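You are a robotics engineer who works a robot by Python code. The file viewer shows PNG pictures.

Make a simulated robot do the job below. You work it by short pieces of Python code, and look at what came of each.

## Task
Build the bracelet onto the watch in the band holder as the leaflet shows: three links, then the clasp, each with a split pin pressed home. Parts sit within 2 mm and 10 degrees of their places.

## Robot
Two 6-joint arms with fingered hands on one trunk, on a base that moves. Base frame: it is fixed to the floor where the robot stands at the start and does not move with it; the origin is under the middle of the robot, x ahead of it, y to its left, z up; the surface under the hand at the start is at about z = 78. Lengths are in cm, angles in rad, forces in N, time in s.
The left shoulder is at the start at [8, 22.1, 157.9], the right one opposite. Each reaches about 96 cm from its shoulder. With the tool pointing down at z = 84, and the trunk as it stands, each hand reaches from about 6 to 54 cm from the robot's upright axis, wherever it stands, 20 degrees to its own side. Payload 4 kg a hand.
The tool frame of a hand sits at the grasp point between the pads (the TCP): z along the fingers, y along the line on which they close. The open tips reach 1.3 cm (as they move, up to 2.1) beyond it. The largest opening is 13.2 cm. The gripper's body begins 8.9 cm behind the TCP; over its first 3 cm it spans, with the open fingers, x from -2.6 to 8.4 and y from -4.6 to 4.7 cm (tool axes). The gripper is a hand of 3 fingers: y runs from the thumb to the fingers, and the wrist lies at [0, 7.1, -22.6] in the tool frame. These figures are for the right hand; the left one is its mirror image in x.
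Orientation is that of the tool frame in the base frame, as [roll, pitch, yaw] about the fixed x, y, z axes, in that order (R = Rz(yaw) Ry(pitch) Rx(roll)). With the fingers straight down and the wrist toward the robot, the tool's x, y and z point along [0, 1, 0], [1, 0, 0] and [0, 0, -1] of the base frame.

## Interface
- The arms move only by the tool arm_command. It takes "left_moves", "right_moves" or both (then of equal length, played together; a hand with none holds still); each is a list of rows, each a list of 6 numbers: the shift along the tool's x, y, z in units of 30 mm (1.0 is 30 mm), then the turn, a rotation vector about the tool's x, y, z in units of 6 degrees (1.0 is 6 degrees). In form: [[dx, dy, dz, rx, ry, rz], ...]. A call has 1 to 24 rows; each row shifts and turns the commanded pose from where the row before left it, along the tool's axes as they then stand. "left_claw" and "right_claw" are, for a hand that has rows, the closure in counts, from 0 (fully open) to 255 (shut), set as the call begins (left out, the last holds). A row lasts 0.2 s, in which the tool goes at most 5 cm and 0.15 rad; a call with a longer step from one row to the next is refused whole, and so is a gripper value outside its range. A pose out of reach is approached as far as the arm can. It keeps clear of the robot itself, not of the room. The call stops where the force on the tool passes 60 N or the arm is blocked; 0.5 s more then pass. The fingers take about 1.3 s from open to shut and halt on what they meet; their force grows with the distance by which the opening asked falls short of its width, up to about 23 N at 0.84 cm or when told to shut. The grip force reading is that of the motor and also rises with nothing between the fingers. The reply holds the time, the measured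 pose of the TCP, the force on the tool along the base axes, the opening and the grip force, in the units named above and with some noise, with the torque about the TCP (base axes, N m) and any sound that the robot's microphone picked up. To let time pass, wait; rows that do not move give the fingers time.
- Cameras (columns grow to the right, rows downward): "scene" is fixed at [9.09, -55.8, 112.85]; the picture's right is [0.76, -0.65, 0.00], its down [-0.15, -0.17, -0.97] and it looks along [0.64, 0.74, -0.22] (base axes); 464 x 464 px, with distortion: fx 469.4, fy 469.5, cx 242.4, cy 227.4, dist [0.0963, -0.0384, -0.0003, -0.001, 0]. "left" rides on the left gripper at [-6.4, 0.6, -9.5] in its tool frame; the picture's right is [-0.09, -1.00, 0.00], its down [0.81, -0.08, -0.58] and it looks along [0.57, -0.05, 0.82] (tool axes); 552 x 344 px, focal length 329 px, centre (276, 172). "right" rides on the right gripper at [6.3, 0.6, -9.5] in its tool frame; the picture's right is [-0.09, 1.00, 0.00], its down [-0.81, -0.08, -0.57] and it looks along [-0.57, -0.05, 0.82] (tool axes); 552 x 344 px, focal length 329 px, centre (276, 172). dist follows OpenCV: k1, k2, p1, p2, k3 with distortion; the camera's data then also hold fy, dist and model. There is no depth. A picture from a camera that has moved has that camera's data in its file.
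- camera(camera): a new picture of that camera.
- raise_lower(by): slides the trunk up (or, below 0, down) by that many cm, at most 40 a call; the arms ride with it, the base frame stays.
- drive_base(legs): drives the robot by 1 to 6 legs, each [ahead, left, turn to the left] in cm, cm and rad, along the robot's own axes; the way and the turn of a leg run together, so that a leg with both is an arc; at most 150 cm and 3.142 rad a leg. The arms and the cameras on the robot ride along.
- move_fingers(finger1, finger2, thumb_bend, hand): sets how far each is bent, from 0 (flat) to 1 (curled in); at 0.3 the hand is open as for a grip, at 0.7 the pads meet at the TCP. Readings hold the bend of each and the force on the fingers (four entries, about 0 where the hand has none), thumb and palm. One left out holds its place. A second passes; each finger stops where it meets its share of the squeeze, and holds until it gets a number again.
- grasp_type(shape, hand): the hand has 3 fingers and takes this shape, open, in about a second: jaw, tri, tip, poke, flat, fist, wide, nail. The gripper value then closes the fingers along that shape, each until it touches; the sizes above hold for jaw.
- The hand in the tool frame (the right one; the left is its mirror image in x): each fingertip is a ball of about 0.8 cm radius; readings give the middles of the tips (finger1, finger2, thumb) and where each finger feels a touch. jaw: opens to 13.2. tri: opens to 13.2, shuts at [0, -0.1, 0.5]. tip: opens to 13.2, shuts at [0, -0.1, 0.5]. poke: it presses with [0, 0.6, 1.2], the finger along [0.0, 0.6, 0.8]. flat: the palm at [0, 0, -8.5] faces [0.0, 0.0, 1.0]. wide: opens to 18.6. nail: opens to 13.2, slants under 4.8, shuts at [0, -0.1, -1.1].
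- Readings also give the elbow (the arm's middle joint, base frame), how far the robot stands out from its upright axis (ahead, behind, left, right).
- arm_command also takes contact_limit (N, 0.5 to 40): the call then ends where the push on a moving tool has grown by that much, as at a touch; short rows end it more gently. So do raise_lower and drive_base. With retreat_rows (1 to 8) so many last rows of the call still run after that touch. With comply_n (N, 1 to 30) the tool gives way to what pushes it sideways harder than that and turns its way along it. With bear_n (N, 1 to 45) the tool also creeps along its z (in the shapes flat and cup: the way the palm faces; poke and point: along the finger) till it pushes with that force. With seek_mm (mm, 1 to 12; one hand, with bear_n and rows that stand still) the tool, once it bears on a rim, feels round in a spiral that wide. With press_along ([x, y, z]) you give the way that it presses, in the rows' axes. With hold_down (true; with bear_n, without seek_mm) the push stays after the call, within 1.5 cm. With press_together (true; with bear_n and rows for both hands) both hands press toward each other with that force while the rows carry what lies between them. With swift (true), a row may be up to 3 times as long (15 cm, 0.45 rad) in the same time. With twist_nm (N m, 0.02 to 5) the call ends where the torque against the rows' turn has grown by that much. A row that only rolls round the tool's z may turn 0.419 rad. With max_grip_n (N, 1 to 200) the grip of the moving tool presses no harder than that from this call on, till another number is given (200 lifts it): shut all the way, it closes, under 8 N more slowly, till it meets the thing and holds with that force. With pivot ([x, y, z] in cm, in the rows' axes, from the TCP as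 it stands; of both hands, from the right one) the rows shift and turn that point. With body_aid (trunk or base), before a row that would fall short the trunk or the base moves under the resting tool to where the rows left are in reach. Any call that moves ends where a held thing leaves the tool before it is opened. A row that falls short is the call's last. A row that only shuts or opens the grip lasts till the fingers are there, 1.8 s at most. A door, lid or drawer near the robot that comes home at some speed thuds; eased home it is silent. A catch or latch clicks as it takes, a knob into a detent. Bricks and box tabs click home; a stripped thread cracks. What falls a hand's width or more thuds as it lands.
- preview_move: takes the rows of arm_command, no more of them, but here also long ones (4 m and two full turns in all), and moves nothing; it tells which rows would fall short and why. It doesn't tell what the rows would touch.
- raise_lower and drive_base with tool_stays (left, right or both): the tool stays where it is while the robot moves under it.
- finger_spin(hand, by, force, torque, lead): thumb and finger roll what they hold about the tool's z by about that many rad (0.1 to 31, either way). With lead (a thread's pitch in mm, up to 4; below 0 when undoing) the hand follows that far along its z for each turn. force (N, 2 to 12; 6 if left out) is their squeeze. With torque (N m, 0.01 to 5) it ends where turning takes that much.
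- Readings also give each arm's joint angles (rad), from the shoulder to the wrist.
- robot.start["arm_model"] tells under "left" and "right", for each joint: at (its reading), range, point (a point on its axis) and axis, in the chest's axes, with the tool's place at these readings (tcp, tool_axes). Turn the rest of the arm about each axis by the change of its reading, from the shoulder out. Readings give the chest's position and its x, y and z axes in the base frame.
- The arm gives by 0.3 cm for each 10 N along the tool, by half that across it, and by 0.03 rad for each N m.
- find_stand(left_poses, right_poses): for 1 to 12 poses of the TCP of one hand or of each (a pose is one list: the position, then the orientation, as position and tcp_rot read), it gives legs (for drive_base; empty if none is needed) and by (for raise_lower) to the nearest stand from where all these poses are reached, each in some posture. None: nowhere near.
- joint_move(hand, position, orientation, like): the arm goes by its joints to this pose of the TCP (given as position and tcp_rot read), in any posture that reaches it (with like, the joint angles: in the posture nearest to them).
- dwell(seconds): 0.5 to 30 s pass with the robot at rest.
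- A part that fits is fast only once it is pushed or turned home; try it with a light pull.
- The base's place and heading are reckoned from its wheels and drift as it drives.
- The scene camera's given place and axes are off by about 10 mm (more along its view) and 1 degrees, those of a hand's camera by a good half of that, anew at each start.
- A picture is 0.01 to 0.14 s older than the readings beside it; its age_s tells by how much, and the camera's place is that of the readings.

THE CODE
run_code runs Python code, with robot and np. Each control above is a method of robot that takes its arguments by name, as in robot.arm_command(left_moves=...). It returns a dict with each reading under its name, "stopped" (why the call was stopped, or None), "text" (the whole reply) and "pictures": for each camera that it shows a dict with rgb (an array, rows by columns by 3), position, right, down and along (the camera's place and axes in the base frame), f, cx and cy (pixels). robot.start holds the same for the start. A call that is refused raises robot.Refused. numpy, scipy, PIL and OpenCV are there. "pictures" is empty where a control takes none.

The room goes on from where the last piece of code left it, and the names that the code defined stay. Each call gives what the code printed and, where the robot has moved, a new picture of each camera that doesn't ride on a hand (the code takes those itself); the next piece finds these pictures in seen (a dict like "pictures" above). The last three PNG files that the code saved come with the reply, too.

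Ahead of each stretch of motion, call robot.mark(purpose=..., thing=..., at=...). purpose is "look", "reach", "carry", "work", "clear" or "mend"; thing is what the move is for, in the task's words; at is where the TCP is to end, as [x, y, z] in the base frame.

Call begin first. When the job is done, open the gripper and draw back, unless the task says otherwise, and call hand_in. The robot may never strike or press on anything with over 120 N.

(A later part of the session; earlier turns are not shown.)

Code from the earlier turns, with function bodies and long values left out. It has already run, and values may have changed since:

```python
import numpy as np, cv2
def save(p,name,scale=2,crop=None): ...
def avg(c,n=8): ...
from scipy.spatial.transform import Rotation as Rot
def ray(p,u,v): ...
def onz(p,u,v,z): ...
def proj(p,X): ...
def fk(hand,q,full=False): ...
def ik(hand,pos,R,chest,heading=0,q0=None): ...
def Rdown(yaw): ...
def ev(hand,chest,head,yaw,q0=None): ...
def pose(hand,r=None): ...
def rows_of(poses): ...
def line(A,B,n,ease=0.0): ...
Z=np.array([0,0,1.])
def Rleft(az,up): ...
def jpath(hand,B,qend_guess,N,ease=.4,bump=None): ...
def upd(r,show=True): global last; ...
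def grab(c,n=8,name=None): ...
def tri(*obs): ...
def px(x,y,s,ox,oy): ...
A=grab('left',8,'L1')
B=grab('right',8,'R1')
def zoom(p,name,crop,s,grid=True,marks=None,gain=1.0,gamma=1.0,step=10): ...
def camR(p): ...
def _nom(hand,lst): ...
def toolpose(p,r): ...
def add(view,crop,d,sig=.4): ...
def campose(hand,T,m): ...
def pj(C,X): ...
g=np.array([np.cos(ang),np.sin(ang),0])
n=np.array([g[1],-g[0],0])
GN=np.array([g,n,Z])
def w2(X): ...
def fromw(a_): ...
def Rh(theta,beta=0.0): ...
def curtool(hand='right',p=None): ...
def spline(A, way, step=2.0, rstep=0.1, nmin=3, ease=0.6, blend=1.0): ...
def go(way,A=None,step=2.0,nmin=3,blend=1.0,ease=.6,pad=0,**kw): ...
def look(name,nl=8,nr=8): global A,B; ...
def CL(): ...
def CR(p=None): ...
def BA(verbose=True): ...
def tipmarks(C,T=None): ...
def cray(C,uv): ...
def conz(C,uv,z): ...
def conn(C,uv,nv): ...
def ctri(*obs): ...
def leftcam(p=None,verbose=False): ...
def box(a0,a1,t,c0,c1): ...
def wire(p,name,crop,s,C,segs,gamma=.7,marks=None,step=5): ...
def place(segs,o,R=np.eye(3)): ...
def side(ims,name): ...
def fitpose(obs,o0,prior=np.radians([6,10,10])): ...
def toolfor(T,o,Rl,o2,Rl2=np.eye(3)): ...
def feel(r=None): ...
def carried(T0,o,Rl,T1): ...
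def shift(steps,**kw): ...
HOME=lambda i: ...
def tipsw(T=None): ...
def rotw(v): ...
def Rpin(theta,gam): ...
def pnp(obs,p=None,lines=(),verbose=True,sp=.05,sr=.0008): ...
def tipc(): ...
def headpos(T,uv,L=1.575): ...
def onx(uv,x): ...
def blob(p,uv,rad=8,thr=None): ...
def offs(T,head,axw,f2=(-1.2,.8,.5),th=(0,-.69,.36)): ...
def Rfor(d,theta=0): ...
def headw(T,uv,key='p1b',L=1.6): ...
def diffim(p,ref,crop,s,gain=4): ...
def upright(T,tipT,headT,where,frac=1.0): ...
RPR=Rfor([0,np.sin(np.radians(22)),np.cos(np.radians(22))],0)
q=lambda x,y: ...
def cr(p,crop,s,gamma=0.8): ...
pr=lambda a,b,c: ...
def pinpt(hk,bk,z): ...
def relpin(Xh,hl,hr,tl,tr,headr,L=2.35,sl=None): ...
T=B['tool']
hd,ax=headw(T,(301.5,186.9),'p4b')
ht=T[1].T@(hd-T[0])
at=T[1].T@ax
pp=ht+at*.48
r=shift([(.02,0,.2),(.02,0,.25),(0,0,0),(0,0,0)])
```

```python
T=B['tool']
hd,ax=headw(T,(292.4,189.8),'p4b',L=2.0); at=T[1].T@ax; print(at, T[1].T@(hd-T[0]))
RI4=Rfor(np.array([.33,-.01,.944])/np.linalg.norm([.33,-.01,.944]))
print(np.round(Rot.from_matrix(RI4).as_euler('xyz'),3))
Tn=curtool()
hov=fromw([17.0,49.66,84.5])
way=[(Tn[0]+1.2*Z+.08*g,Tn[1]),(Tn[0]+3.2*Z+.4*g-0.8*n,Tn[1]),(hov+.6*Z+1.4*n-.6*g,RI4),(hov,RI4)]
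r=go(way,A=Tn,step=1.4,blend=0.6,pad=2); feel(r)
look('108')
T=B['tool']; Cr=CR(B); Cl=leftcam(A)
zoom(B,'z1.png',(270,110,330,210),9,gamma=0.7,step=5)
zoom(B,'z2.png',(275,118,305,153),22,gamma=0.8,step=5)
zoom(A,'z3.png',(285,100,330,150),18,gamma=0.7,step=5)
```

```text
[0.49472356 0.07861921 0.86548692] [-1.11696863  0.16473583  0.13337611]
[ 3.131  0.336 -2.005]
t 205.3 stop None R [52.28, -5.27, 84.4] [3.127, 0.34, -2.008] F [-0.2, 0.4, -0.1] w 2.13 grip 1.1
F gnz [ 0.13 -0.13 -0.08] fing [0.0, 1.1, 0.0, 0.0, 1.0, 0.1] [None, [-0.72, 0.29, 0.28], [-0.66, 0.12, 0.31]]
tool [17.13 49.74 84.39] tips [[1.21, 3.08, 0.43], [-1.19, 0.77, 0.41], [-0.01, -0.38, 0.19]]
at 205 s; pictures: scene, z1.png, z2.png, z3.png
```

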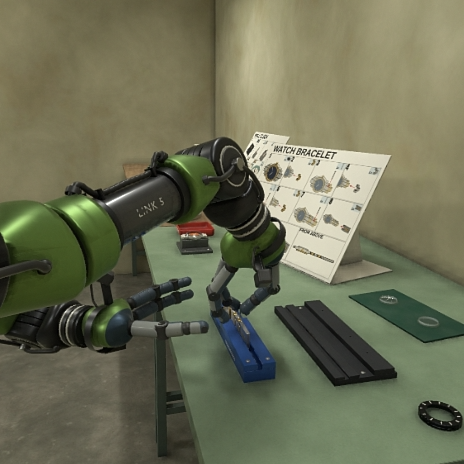

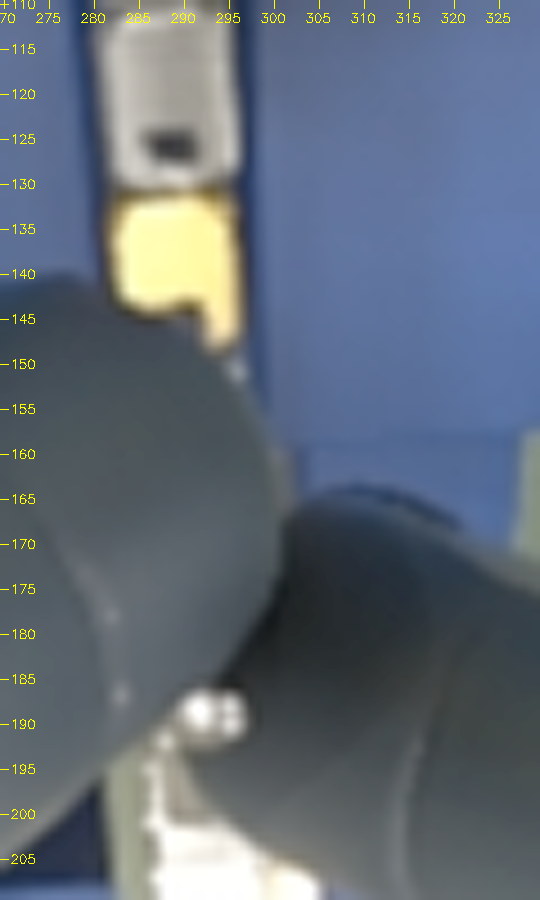

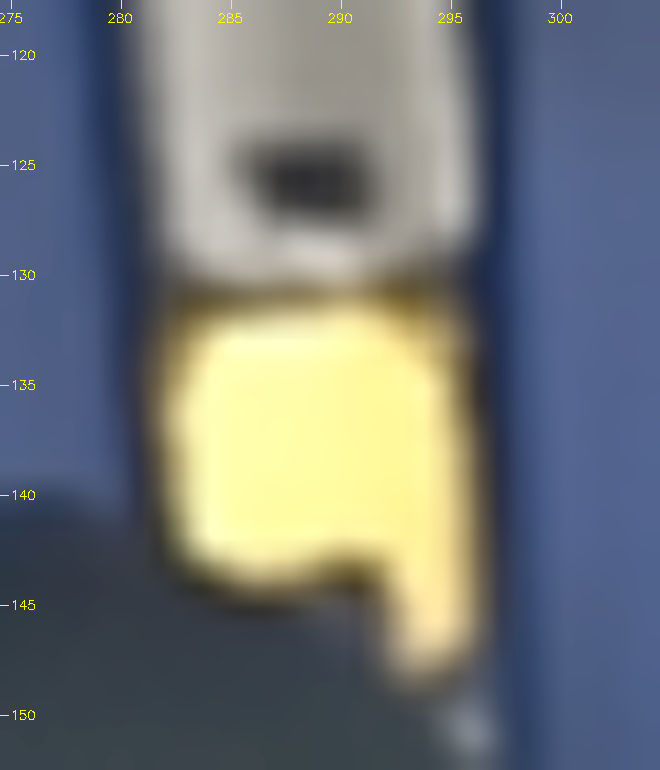

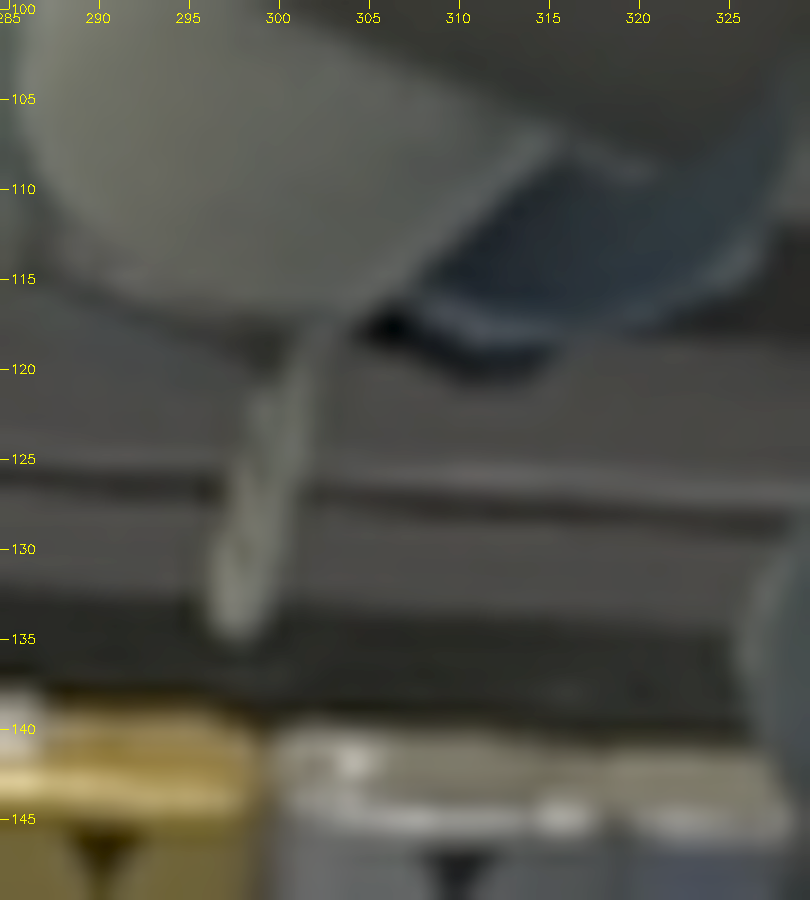

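```python
Xh=fromw([17.72,49.54,82.04])
tip,head=relpin(Xh,(303.8,141.8),(288.6,125.7),(297.4,135.4),(290.7,143.0),(292.2,189.8))
print('tool',T[1].T@(tip-T[0]),T[1].T@(head-T[0]))
for tg in (-4,-6,-8):
    a=Z+np.tan(np.radians(tg))*g+np.tan(np.radians(3))*n; a/=np.linalg.norm(a)
    print(tg,(pj(Cl,tip+a*.95)-pj(Cl,tip)).round(1))
```

```text
tri ([0.05, 0.05],)
bias [-1.3 -0.1] [-0.3  2.9] tip-hole [ 0.473 -0.049  0.451] head-tip [-0.09  0.12  2.34] tilt g,n deg [-2.2  2.8]
left px of axis at .5,1.0 [298.1 126.5] [299.3 118.3] resid tip [-0.5 -0.8] [ 0.4 -1.3]
tool [-0.36851693  0.22434401  2.1442881 ] [-1.06313212  0.13873995 -0.09870716]
-4 [  2.7 -15.5]
-6 [  3.3 -15.4]
-8 [  3.8 -15.3]
at 205 s; pictures: none, as the robot has not moved
```

```python
tip=Xh+.43*g-.05*n+.43*Z
a=Z+np.tan(np.radians(3.0))*n+np.tan(np.radians(-4.8))*g; a/=np.linalg.norm(a)
rv=np.cross(a,Z); Rr=Rot.from_rotvec(rv/np.linalg.norm(rv)*np.arcsin(np.linalg.norm(rv))).as_matrix()
tipt=T[1].T@(tip-T[0])
Rn=Rr@T[1]
Pn=Xh+.3*Z-Rn@tipt
print(w2(Pn)-w2(T[0]))
poses=line(T,(Pn,Rn),3)
rows=[list(map(float,x)) for x in rows_of(list(poses))]+[[0]*6]*2
r=robot.arm_command(right_moves=rows,contact_limit=1.5); upd(r); feel(r)
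look('109')
T=B['tool']; Cr=CR(B); Cl=leftcam(A)
zoom(B,'z2.png',(275,120,305,155),22,gamma=0.8,step=5)
zoom(A,'z3.png',(285,105,330,150),18,gamma=0.7,step=5)
```

```text
[-0.26563078 -0.05258408 -0.04120518]
t 206.5 stop None R [52.09, -5.39, 84.45] [-3.094, 0.259, -1.991] F [-0.6, 0.3, 0.0] w 2.13 grip 1.3
F gnz [-0.11  0.02 -0.15] fing [0.0, 1.0, 0.0, 0.0, 0.9, 0.0] [None, [-0.71, 0.32, 0.28], [-0.6, 0.12, 0.29]]
tool [16.85 49.61 84.41] tips [[1.21, 3.08, 0.43], [-1.19, 0.77, 0.41], [-0.01, -0.38, 0.19]]
at 207 s; pictures: scene, z2.png, z3.png
```

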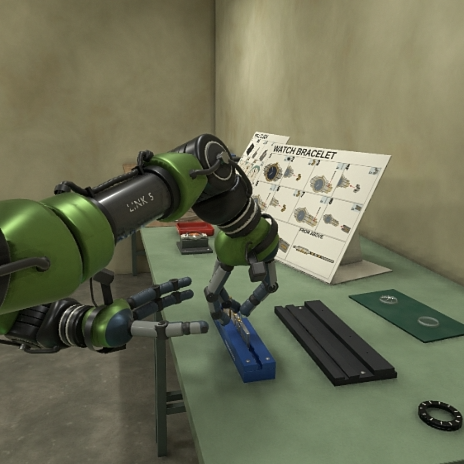

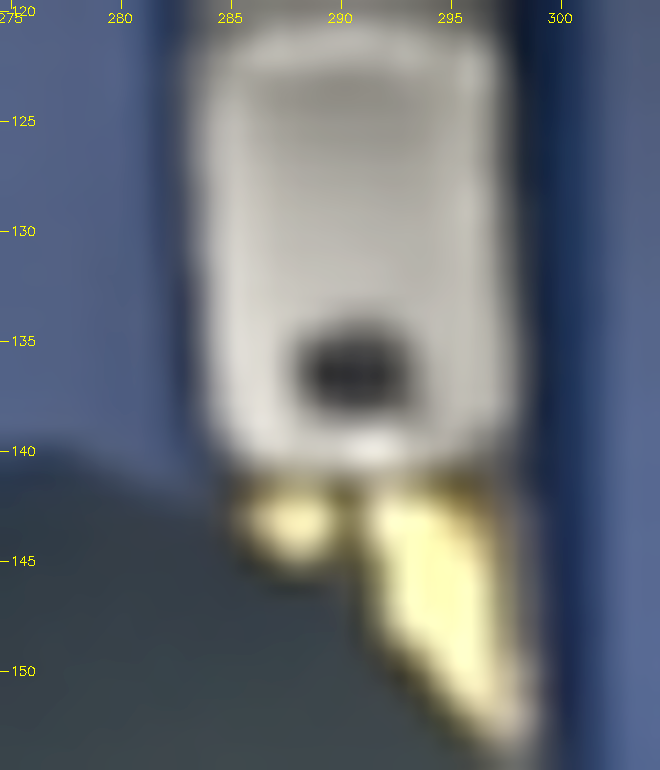

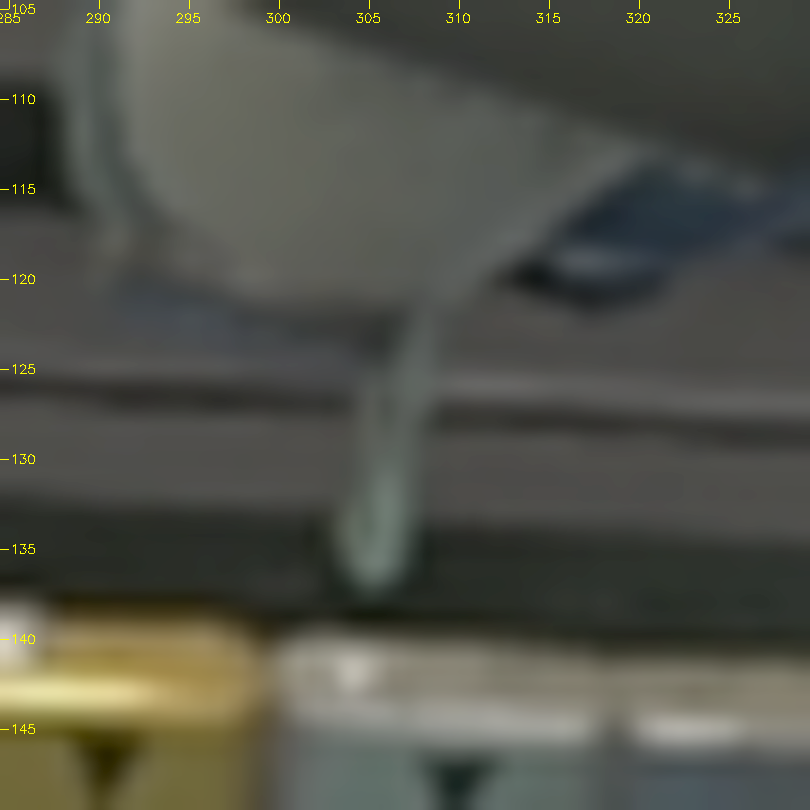

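```python
r=shift([(.03,0,-.1)]+[(0,0,-.125)]*7+[(0,0,0)]*2,contact_limit=1.5)
look('110')
T=B['tool']; Cr=CR(B); Cl=leftcam(A)
zoom(B,'z1.png',(265,130,325,205),10,gamma=0.8,step=5)
zoom(A,'z2.png',(280,110,340,160),14,gamma=0.7,step=5)
```

```text
t 208.7 stop None R [51.95, -5.26, 83.46] [-3.092, 0.261, -1.991] F [-0.5, 0.8, 0.8] w 2.14 grip 0.7
F gnz [ 0.09 -0.17  0.18] fing [0.1, 0.9, 0.0, 0.0, 1.0, 0.0] [None, [-0.8, 0.31, 0.31], [-0.58, 0.13, 0.28]]
tool [16.96 49.48 83.45] tips [[1.21, 3.08, 0.43], [-1.19, 0.77, 0.41], [-0.01, -0.38, 0.19]]
at 209 s; pictures: scene, z1.png, z2.png
```

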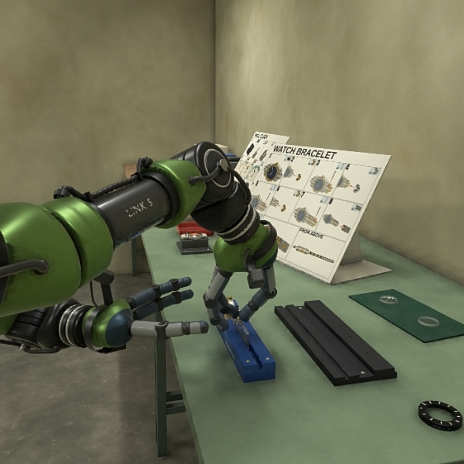

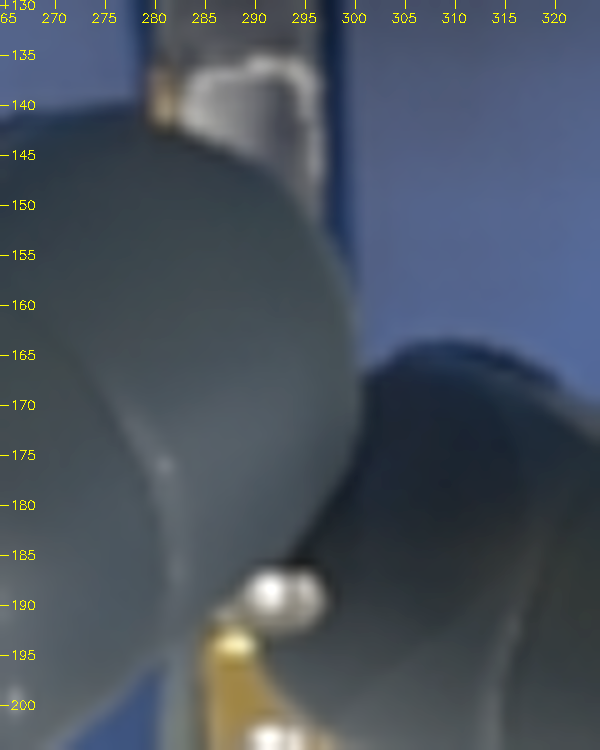

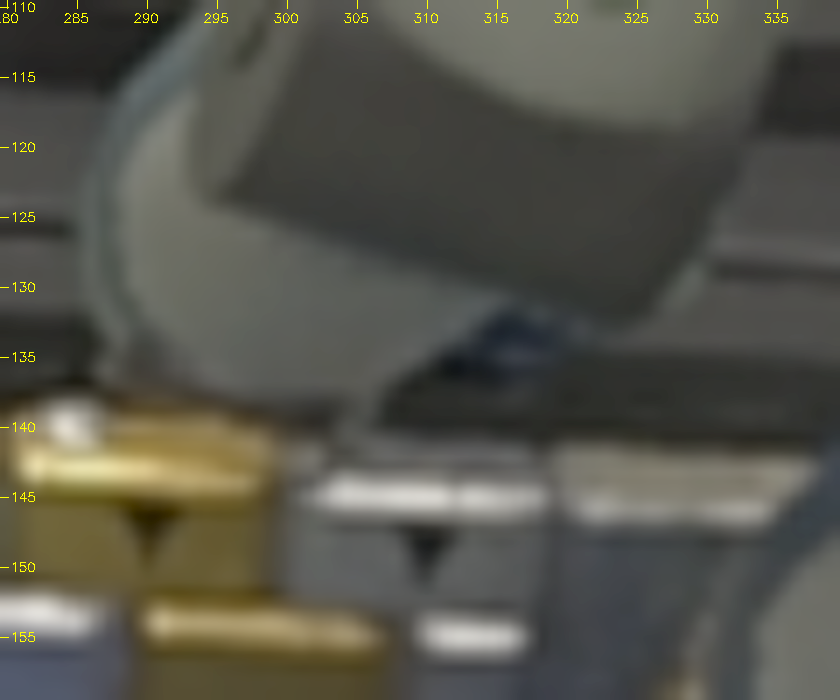

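```python
robot.mark(purpose='clear',thing='split pin (fourth)',at=[float(x) for x in curtool()[0]+1.7*Z])
r=robot.move_fingers(hand='right',finger2=.66,thumb_bend=.68); upd(r); feel(r)
look('111')
T=B['tool']; Cr=CR(B); Cl=leftcam(A)
zoom(B,'z1.png',(260,130,320,215),10,gamma=0.8,step=5)
zoom(A,'z2.png',(272,100,342,160),12,gamma=0.7,step=5)
```

```text
t 209.6 stop None R [51.95, -5.27, 83.45] [-3.096, 0.259, -1.99] F [-0.4, -0.1, 0.0] w 2.97 grip 0.0
F gnz [-0.1  -0.02 -0.03] fing [0.0, 0.0, 0.1, 0.0, 0.0, 0.1] None
tool [16.95 49.47 83.44] tips [[1.21, 3.08, 0.43], [-1.18, 1.4, 0.56], [-0.06, -1.32, 0.44]]
at 210 s; pictures: scene, z1.png, z2.png
```

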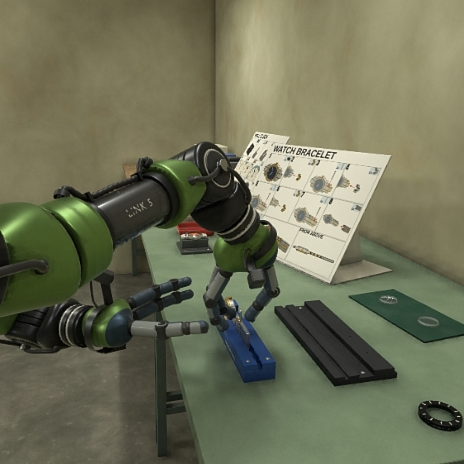

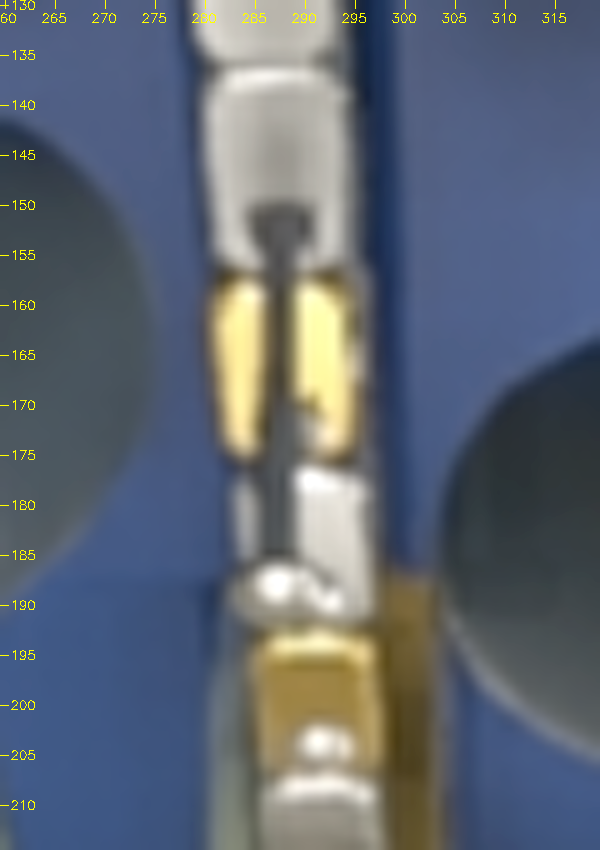

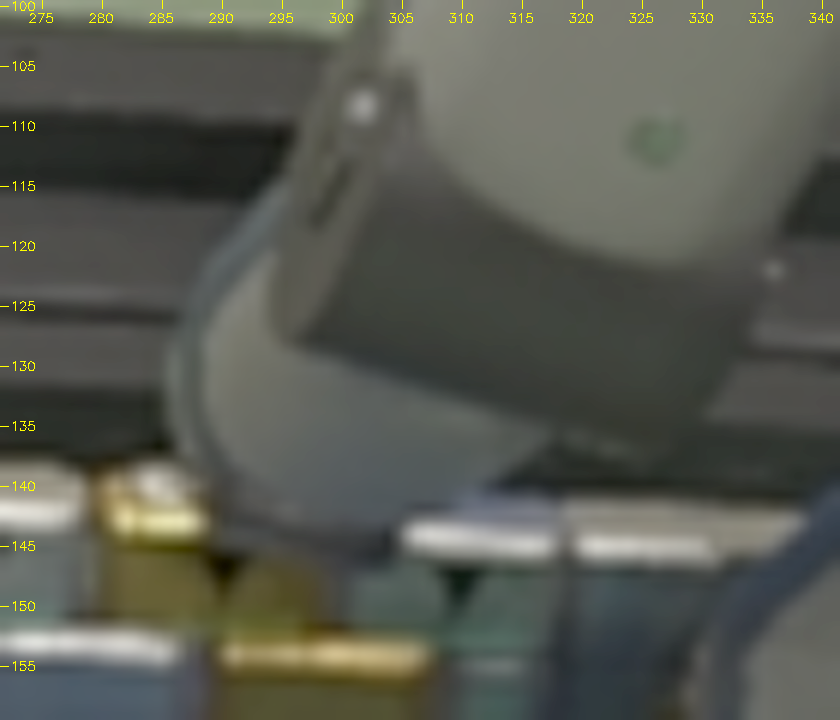

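```python
Xh=conz(Cr,(287.6,152.3),82.04); print('hole (reading frame)',w2(Xh))
for zz in [83.6,83.7,83.8]:
    print(np.round(w2(conz(Cr,(287.7,188.9),zz))-w2(Xh),2))
Hd=fromw([17.72,49.52,83.7])
Tn=curtool()
Ppr=Hd+(85.2-83.7)*Z-RPR@np.array([0,-2.06,.4])
print(w2(Ppr))
robot.mark(purpose='reach',thing='split pin (fourth), to press it',at=[float(x) for x in Ppr])
r=go([(Tn[0]+1.7*Z,Tn[1]),(Ppr,RPR)],A=Tn,step=1.0,blend=0.5,pad=2,right_claw=210)
look('112',nl=2)
T=B['tool']; Cr=CR(B); Cl=leftcam(A)
print(tipsw())
print(pj(Cr,Hd),pj(Cr,Xh))
zoom(B,'z1.png',(200,70,310,200),7,gamma=0.8,marks=tipmarks(Cr))
```

```text
hole (reading frame) [17.68454257 49.45827773 82.04      ]
[0.3  0.01 1.56]
[0.17 0.01 1.66]
[ 0.04 -0.    1.76]
[17.72       47.46015862 84.79918396]
t 211.6 stop None R [50.45, -3.91, 84.84] [-2.753, -0.003, -2.001] F [0.4, 0.0, 0.6] w 2.36 grip 0.0
tool [17.62 47.58 84.82] tips [[1.19, 2.02, 0.5], [-1.16, 1.98, 0.47], [-0.05, -2.05, 0.46]]
[[16.42466159 45.89900107 83.5927918 ]
 [18.77483981 45.91937323 83.6281088 ]
 [17.67821703 49.64871227 85.16516727]]
[250.25697756 146.47818989] [268.1184388  126.64863723]
at 212 s; pictures: scene, z1.png
```

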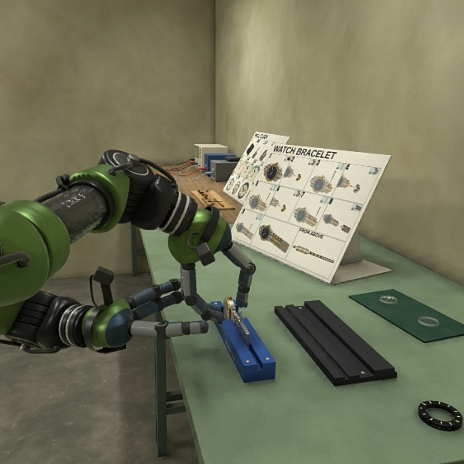

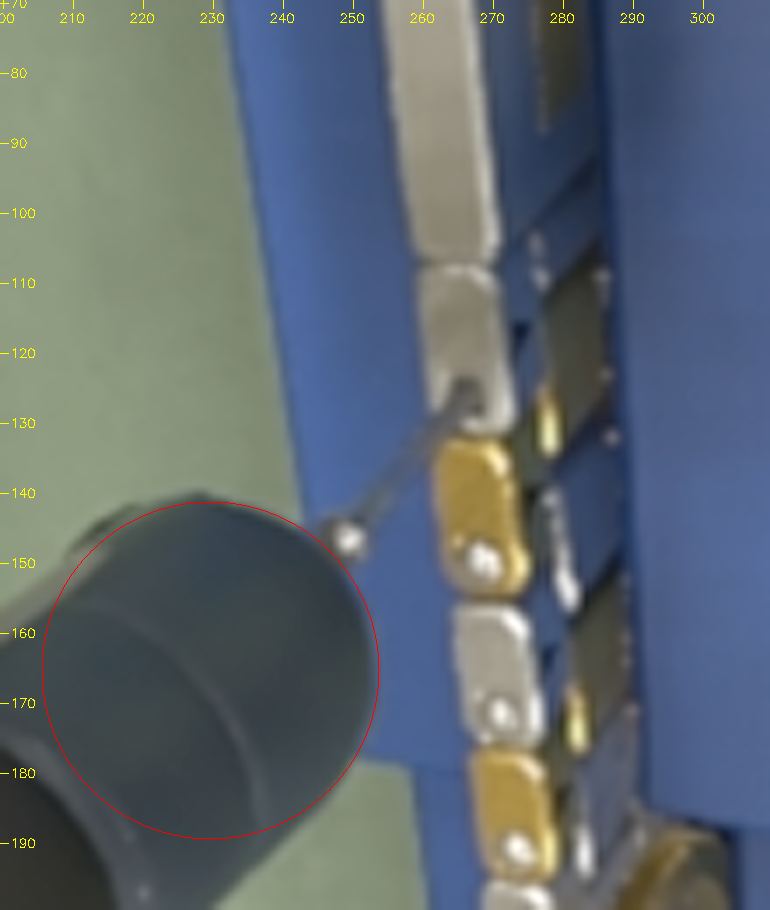

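```python
hd=conz(Cr,(248.7,146.6),83.7); print(w2(hd))
robot.mark(purpose='work',thing='split pin (fourth)',at=[float(x) for x in T[0]-2.6*Z])
r=shift([(0,-.03,-.25),(0,0,-.25)]+[(0,0,-.25)]*7+[(0,0,-.15)]*4+[(0,0,0)],contact_limit=10)
look('113',nl=1)
T=B['tool']; Cr=CR(B); print(tipsw())
zoom(B,'z1.png',(190,100,330,240),6,gamma=0.8)
```

```text
[17.73632271 49.59113382 83.7       ]
t 214.7 stop None R [50.6, -3.72, 82.41] [-2.749, -0.002, -1.999] F [0.0, -0.9, 7.4] w 2.25 grip 0.2
['heard: snap']
F gnz [-0.82  0.38  7.4 ] fing [0.0, 0.0, 0.1, 0.0, 6.7, 0.1] [None, None, [-0.01, -1.76, 1.11]]
tool [17.81 47.52 82.33] tips [[1.19, 2.02, 0.5], [-1.16, 1.98, 0.47], [-0.03, -2.13, 0.56]]
[[16.60862492 45.84578873 81.10117409]
 [18.95877671 45.86547769 81.13857642]
 [17.84180009 49.70046282 82.62933205]]
at 215 s; pictures: scene, z1.png
```

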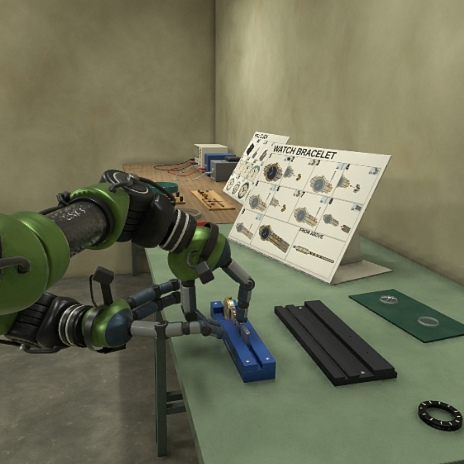

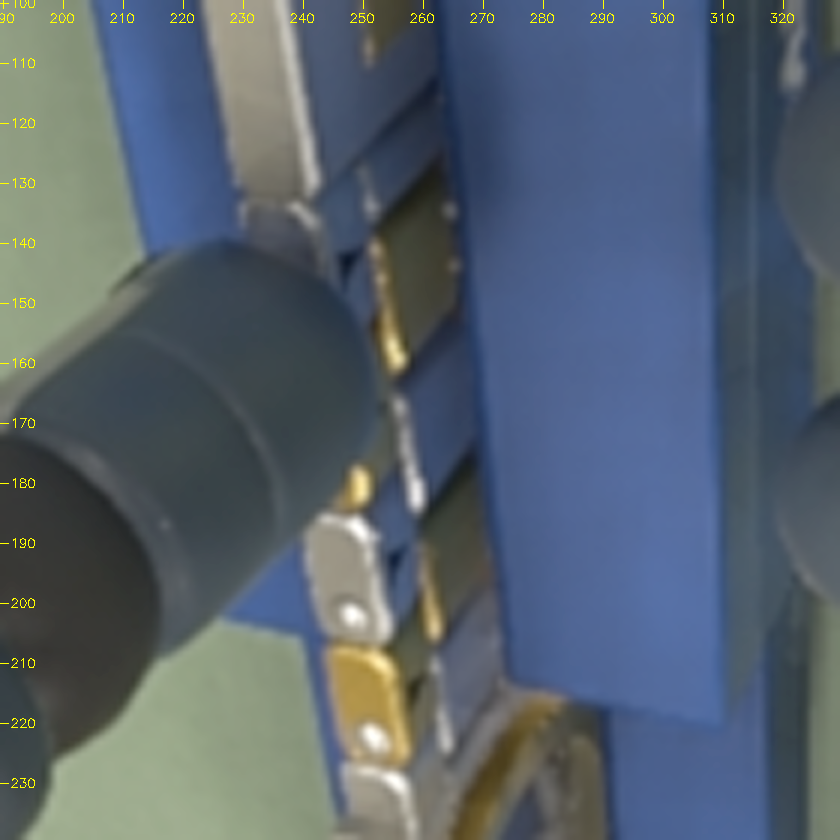

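```python
Tn=curtool()
robot.mark(purpose='clear',thing='bracelet',at=[float(x) for x in Tn[0]+5.2*Z])
r=go([(Tn[0]+5.4*Z,Tn[1])],A=Tn,step=1.6,pad=1); feel(r)
look('114',nl=12,nr=8)
T=B['tool']; Cr=CR(B); Cl=leftcam(A)
zoom(A,'z1.png',(165,105,385,190),5,gamma=0.7)
zoom(A,'z2.png',(232,128,322,172),12,gamma=0.8,step=5)
print([pj(Cr,HOME(i)).round() for i in range(4)])
zoom(B,'z3.png',(240,20,350,200),6,gamma=0.9)
```

```text
t 216.0 stop None R [50.38, -3.89, 87.3] [-2.756, -0.004, -1.999] F [-0.5, 0.2, 0.2] w 2.45 grip 0.1
F gnz [-0.03 -0.54  0.2 ] fing [0.0, 0.0, 0.0, 0.0, 0.1, 0.0] None
tool [17.71 47.48 87.3 ] tips [[1.19, 2.02, 0.5], [-1.16, 1.98, 0.47], [0.01, -2.05, 0.4]]
[array([289., 161.]), array([288., 142.]), array([287., 121.]), array([285.,  99.])]
at 216 s; pictures: scene, z1.png, z2.png, z3.png
```

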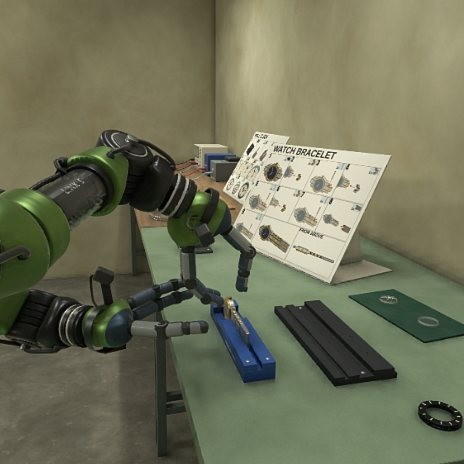

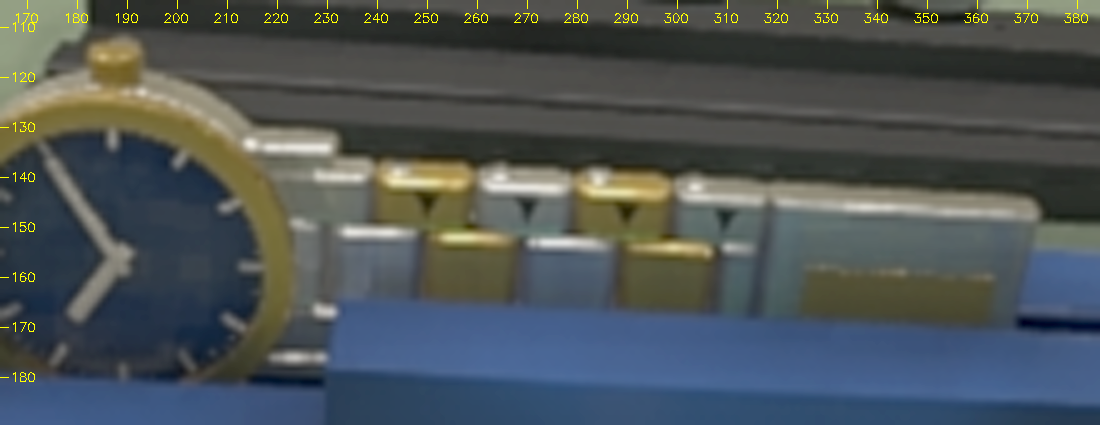

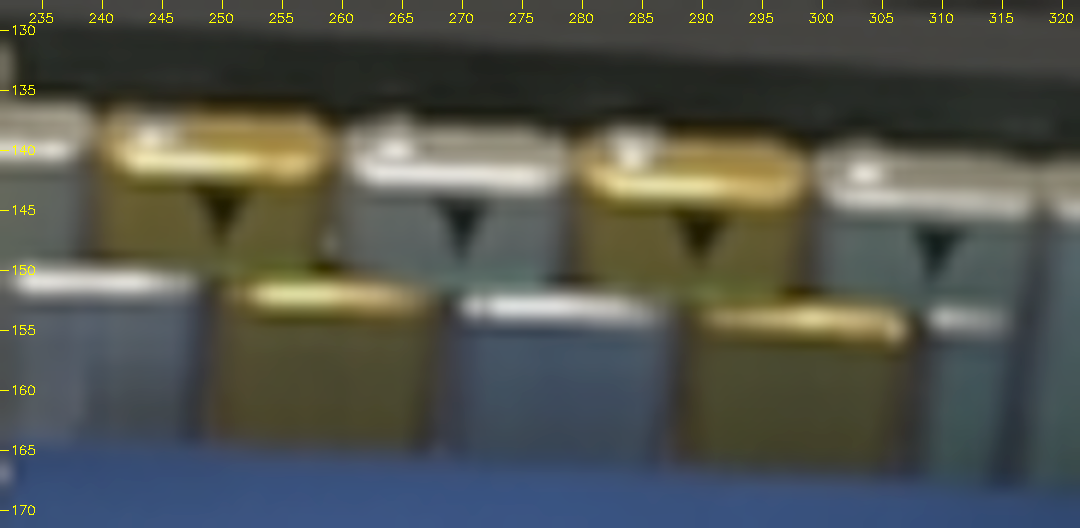

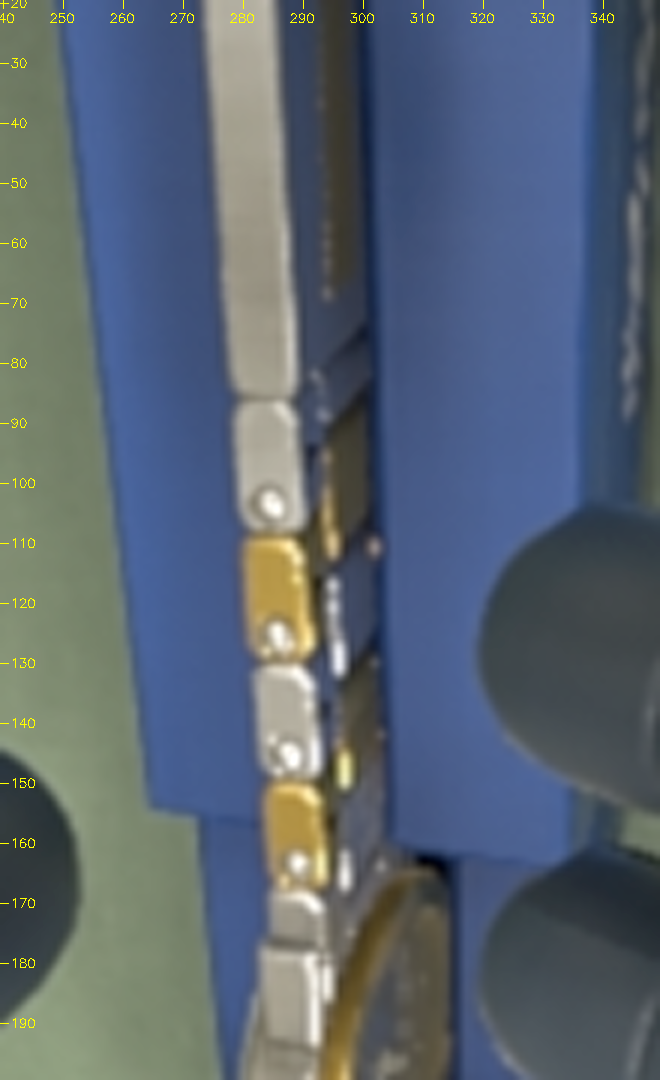

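```python
from PIL import Image
Image.fromarray(cr(A,(0,0,552,344),2,0.85)).save('z1.png')
Tr=curtool('right'); Tl=curtool('left')
Pr=Tr[0]+13*Z-5*n-7*g; Pl=Tl[0]-9*n+6*Z+5*g
N=8
rr=[list(map(float,x)) for x in rows_of(list(line(Tr,(Pr,Tr[1]),N,ease=0.6)))]
rl=[list(map(float,x)) for x in rows_of(list(line(Tl,(Pl,Tl[1]),N,ease=0.6)))]
print(np.round(Pr,1),np.round(Pl,1)); print(np.round(rr,2)); print(np.round(rl,2))
pv=robot.preview_move(right_moves=rr,left_moves=rl); print(pv['text'][:500])
```

```text
[ 43.1  -8.1 100.3] [40.7  8.6 90.3]
[[ 0.18 -0.01 -0.35  0.    0.    0.  ]
 [ 0.28 -0.01 -0.55  0.    0.    0.  ]
 [ 0.34 -0.01 -0.68  0.    0.    0.  ]
 [ 0.38 -0.01 -0.74  0.    0.    0.  ]
 [ 0.38 -0.01 -0.74  0.    0.    0.  ]
 [ 0.34 -0.01 -0.68  0.    0.    0.  ]
 [ 0.28 -0.01 -0.55  0.    0.    0.  ]
 [ 0.18 -0.01 -0.35  0.    0.    0.  ]]
[[-0.18  0.12 -0.21  0.    0.    0.  ]
 [-0.28  0.19 -0.32  0.    0.    0.  ]
 [-0.35  0.24 -0.4   0.    0.    0.  ]
 [-0.38  0.26 -0.44  0.    0.    0.  ]
 [-0.38  0.26 -0.44  0.    0.    0.  ]
 [-0.35  0.24 -0.4   0.    0.    0.  ]
 [-0.28  0.19 -0.32  0.    0.    0.  ]
 [-0.18  0.12 -0.21  0.    0.    0.  ]]
every row is in reach
left fingertips at the last pose, as now bent (base frame): [[44.2, 15.2, 91.5], [44.5, 15.1, 89.2], [37.8, 1.8, 90.3]]
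right fingertips at the last pose, as now bent (base frame): [[41.1, -8.5, 99.1], [42.1, -6.4, 99.1], [45.0, -9.0, 100.7]]
at 216 s; pictures: scene, z1.png
```

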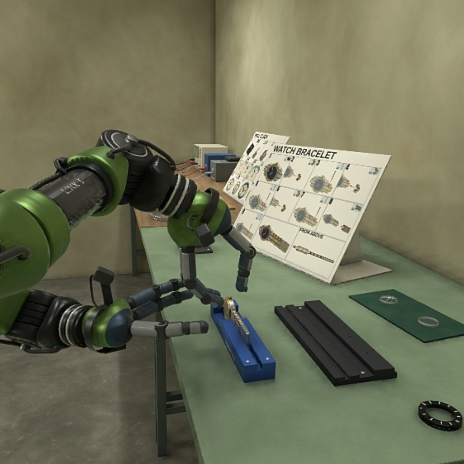

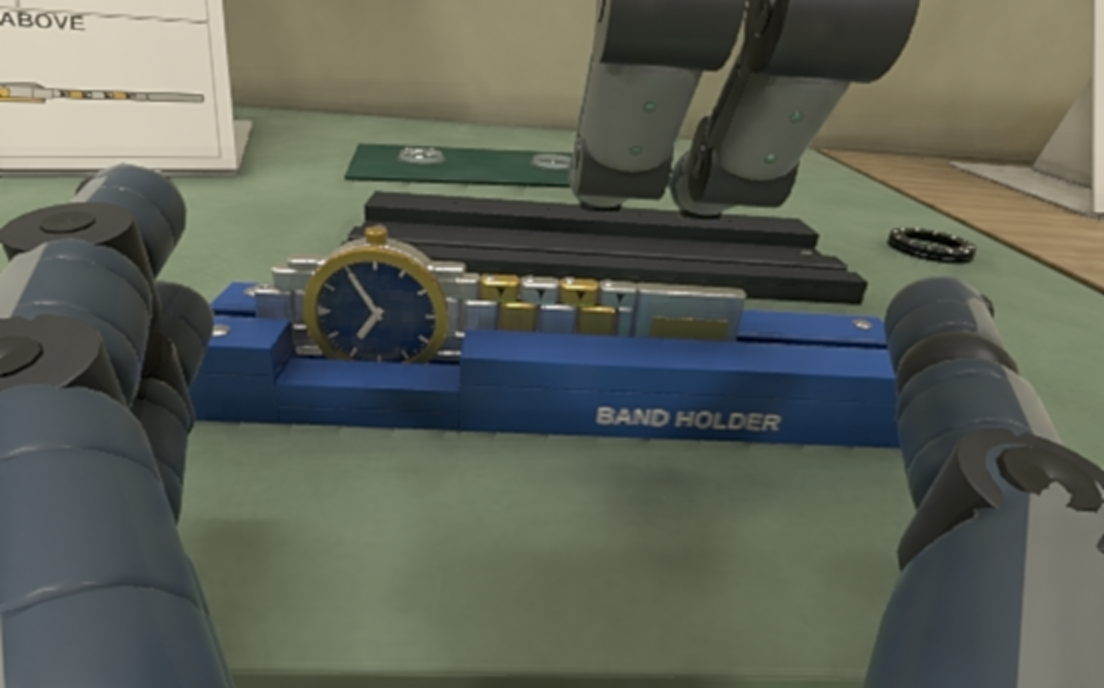

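```python
robot.mark(purpose='clear',thing='bracelet and band holder',at=[float(x) for x in Pr])
r=robot.arm_command(right_moves=rr,left_moves=rl,right_claw=0,left_claw=0); upd(r); feel(r)
print(r['left_position'],r['left_width'],r['right_width'],r['left_finger forces'])
look('115',nl=8,nr=4)
Image.fromarray(cr(A,(0,0,552,344),2,0.85)).save('z1.png')
Image.fromarray(cr(B,(0,0,552,344),2,0.85)).save('z2.png')
```

```text
t 218.6 stop None R [43.11, -8.1, 100.33] [-2.756, -0.004, -1.999] F [-0.6, 0.0, 0.0] w 13.16 grip 0.1
F gnz [-0.25 -0.54  0.  ] fing [0.0, 0.1, 0.1, 0.0, 0.0, 0.1] None
[40.65, 8.79, 90.17] 13.22 13.16 [0.0, 0.1, 0.1, 0.1, 0.0, 0.0]
tool [ 10.76  42.58 100.34] tips [[1.21, 7.41, 0.47], [-1.19, 7.39, 0.56], [-0.04, -7.51, 0.4]]
at 219 s; pictures: scene, z1.png, z2.png
```

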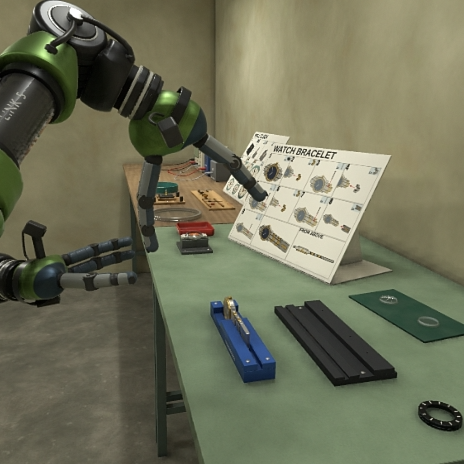

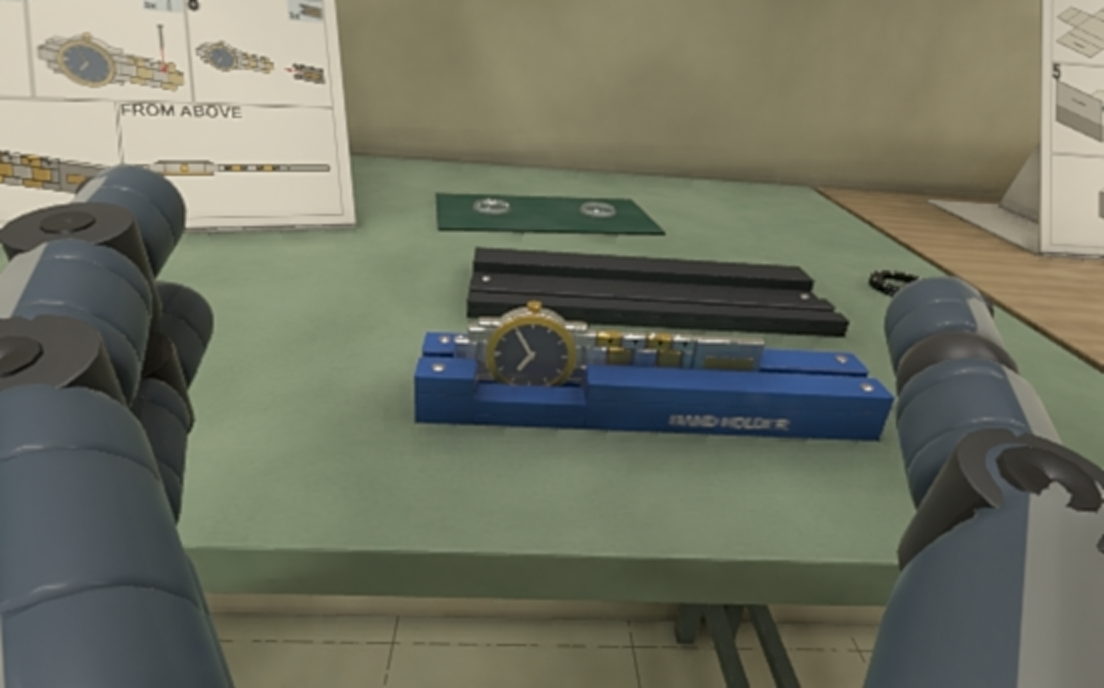

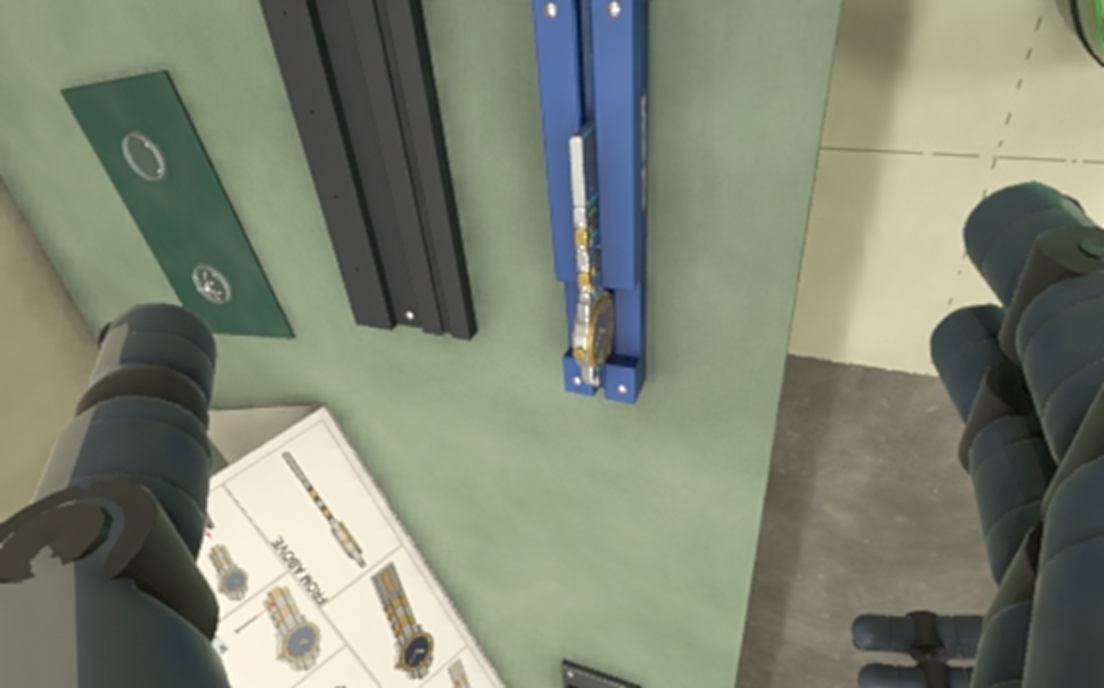

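Request:
hand_in()

```text
Handed in.
```

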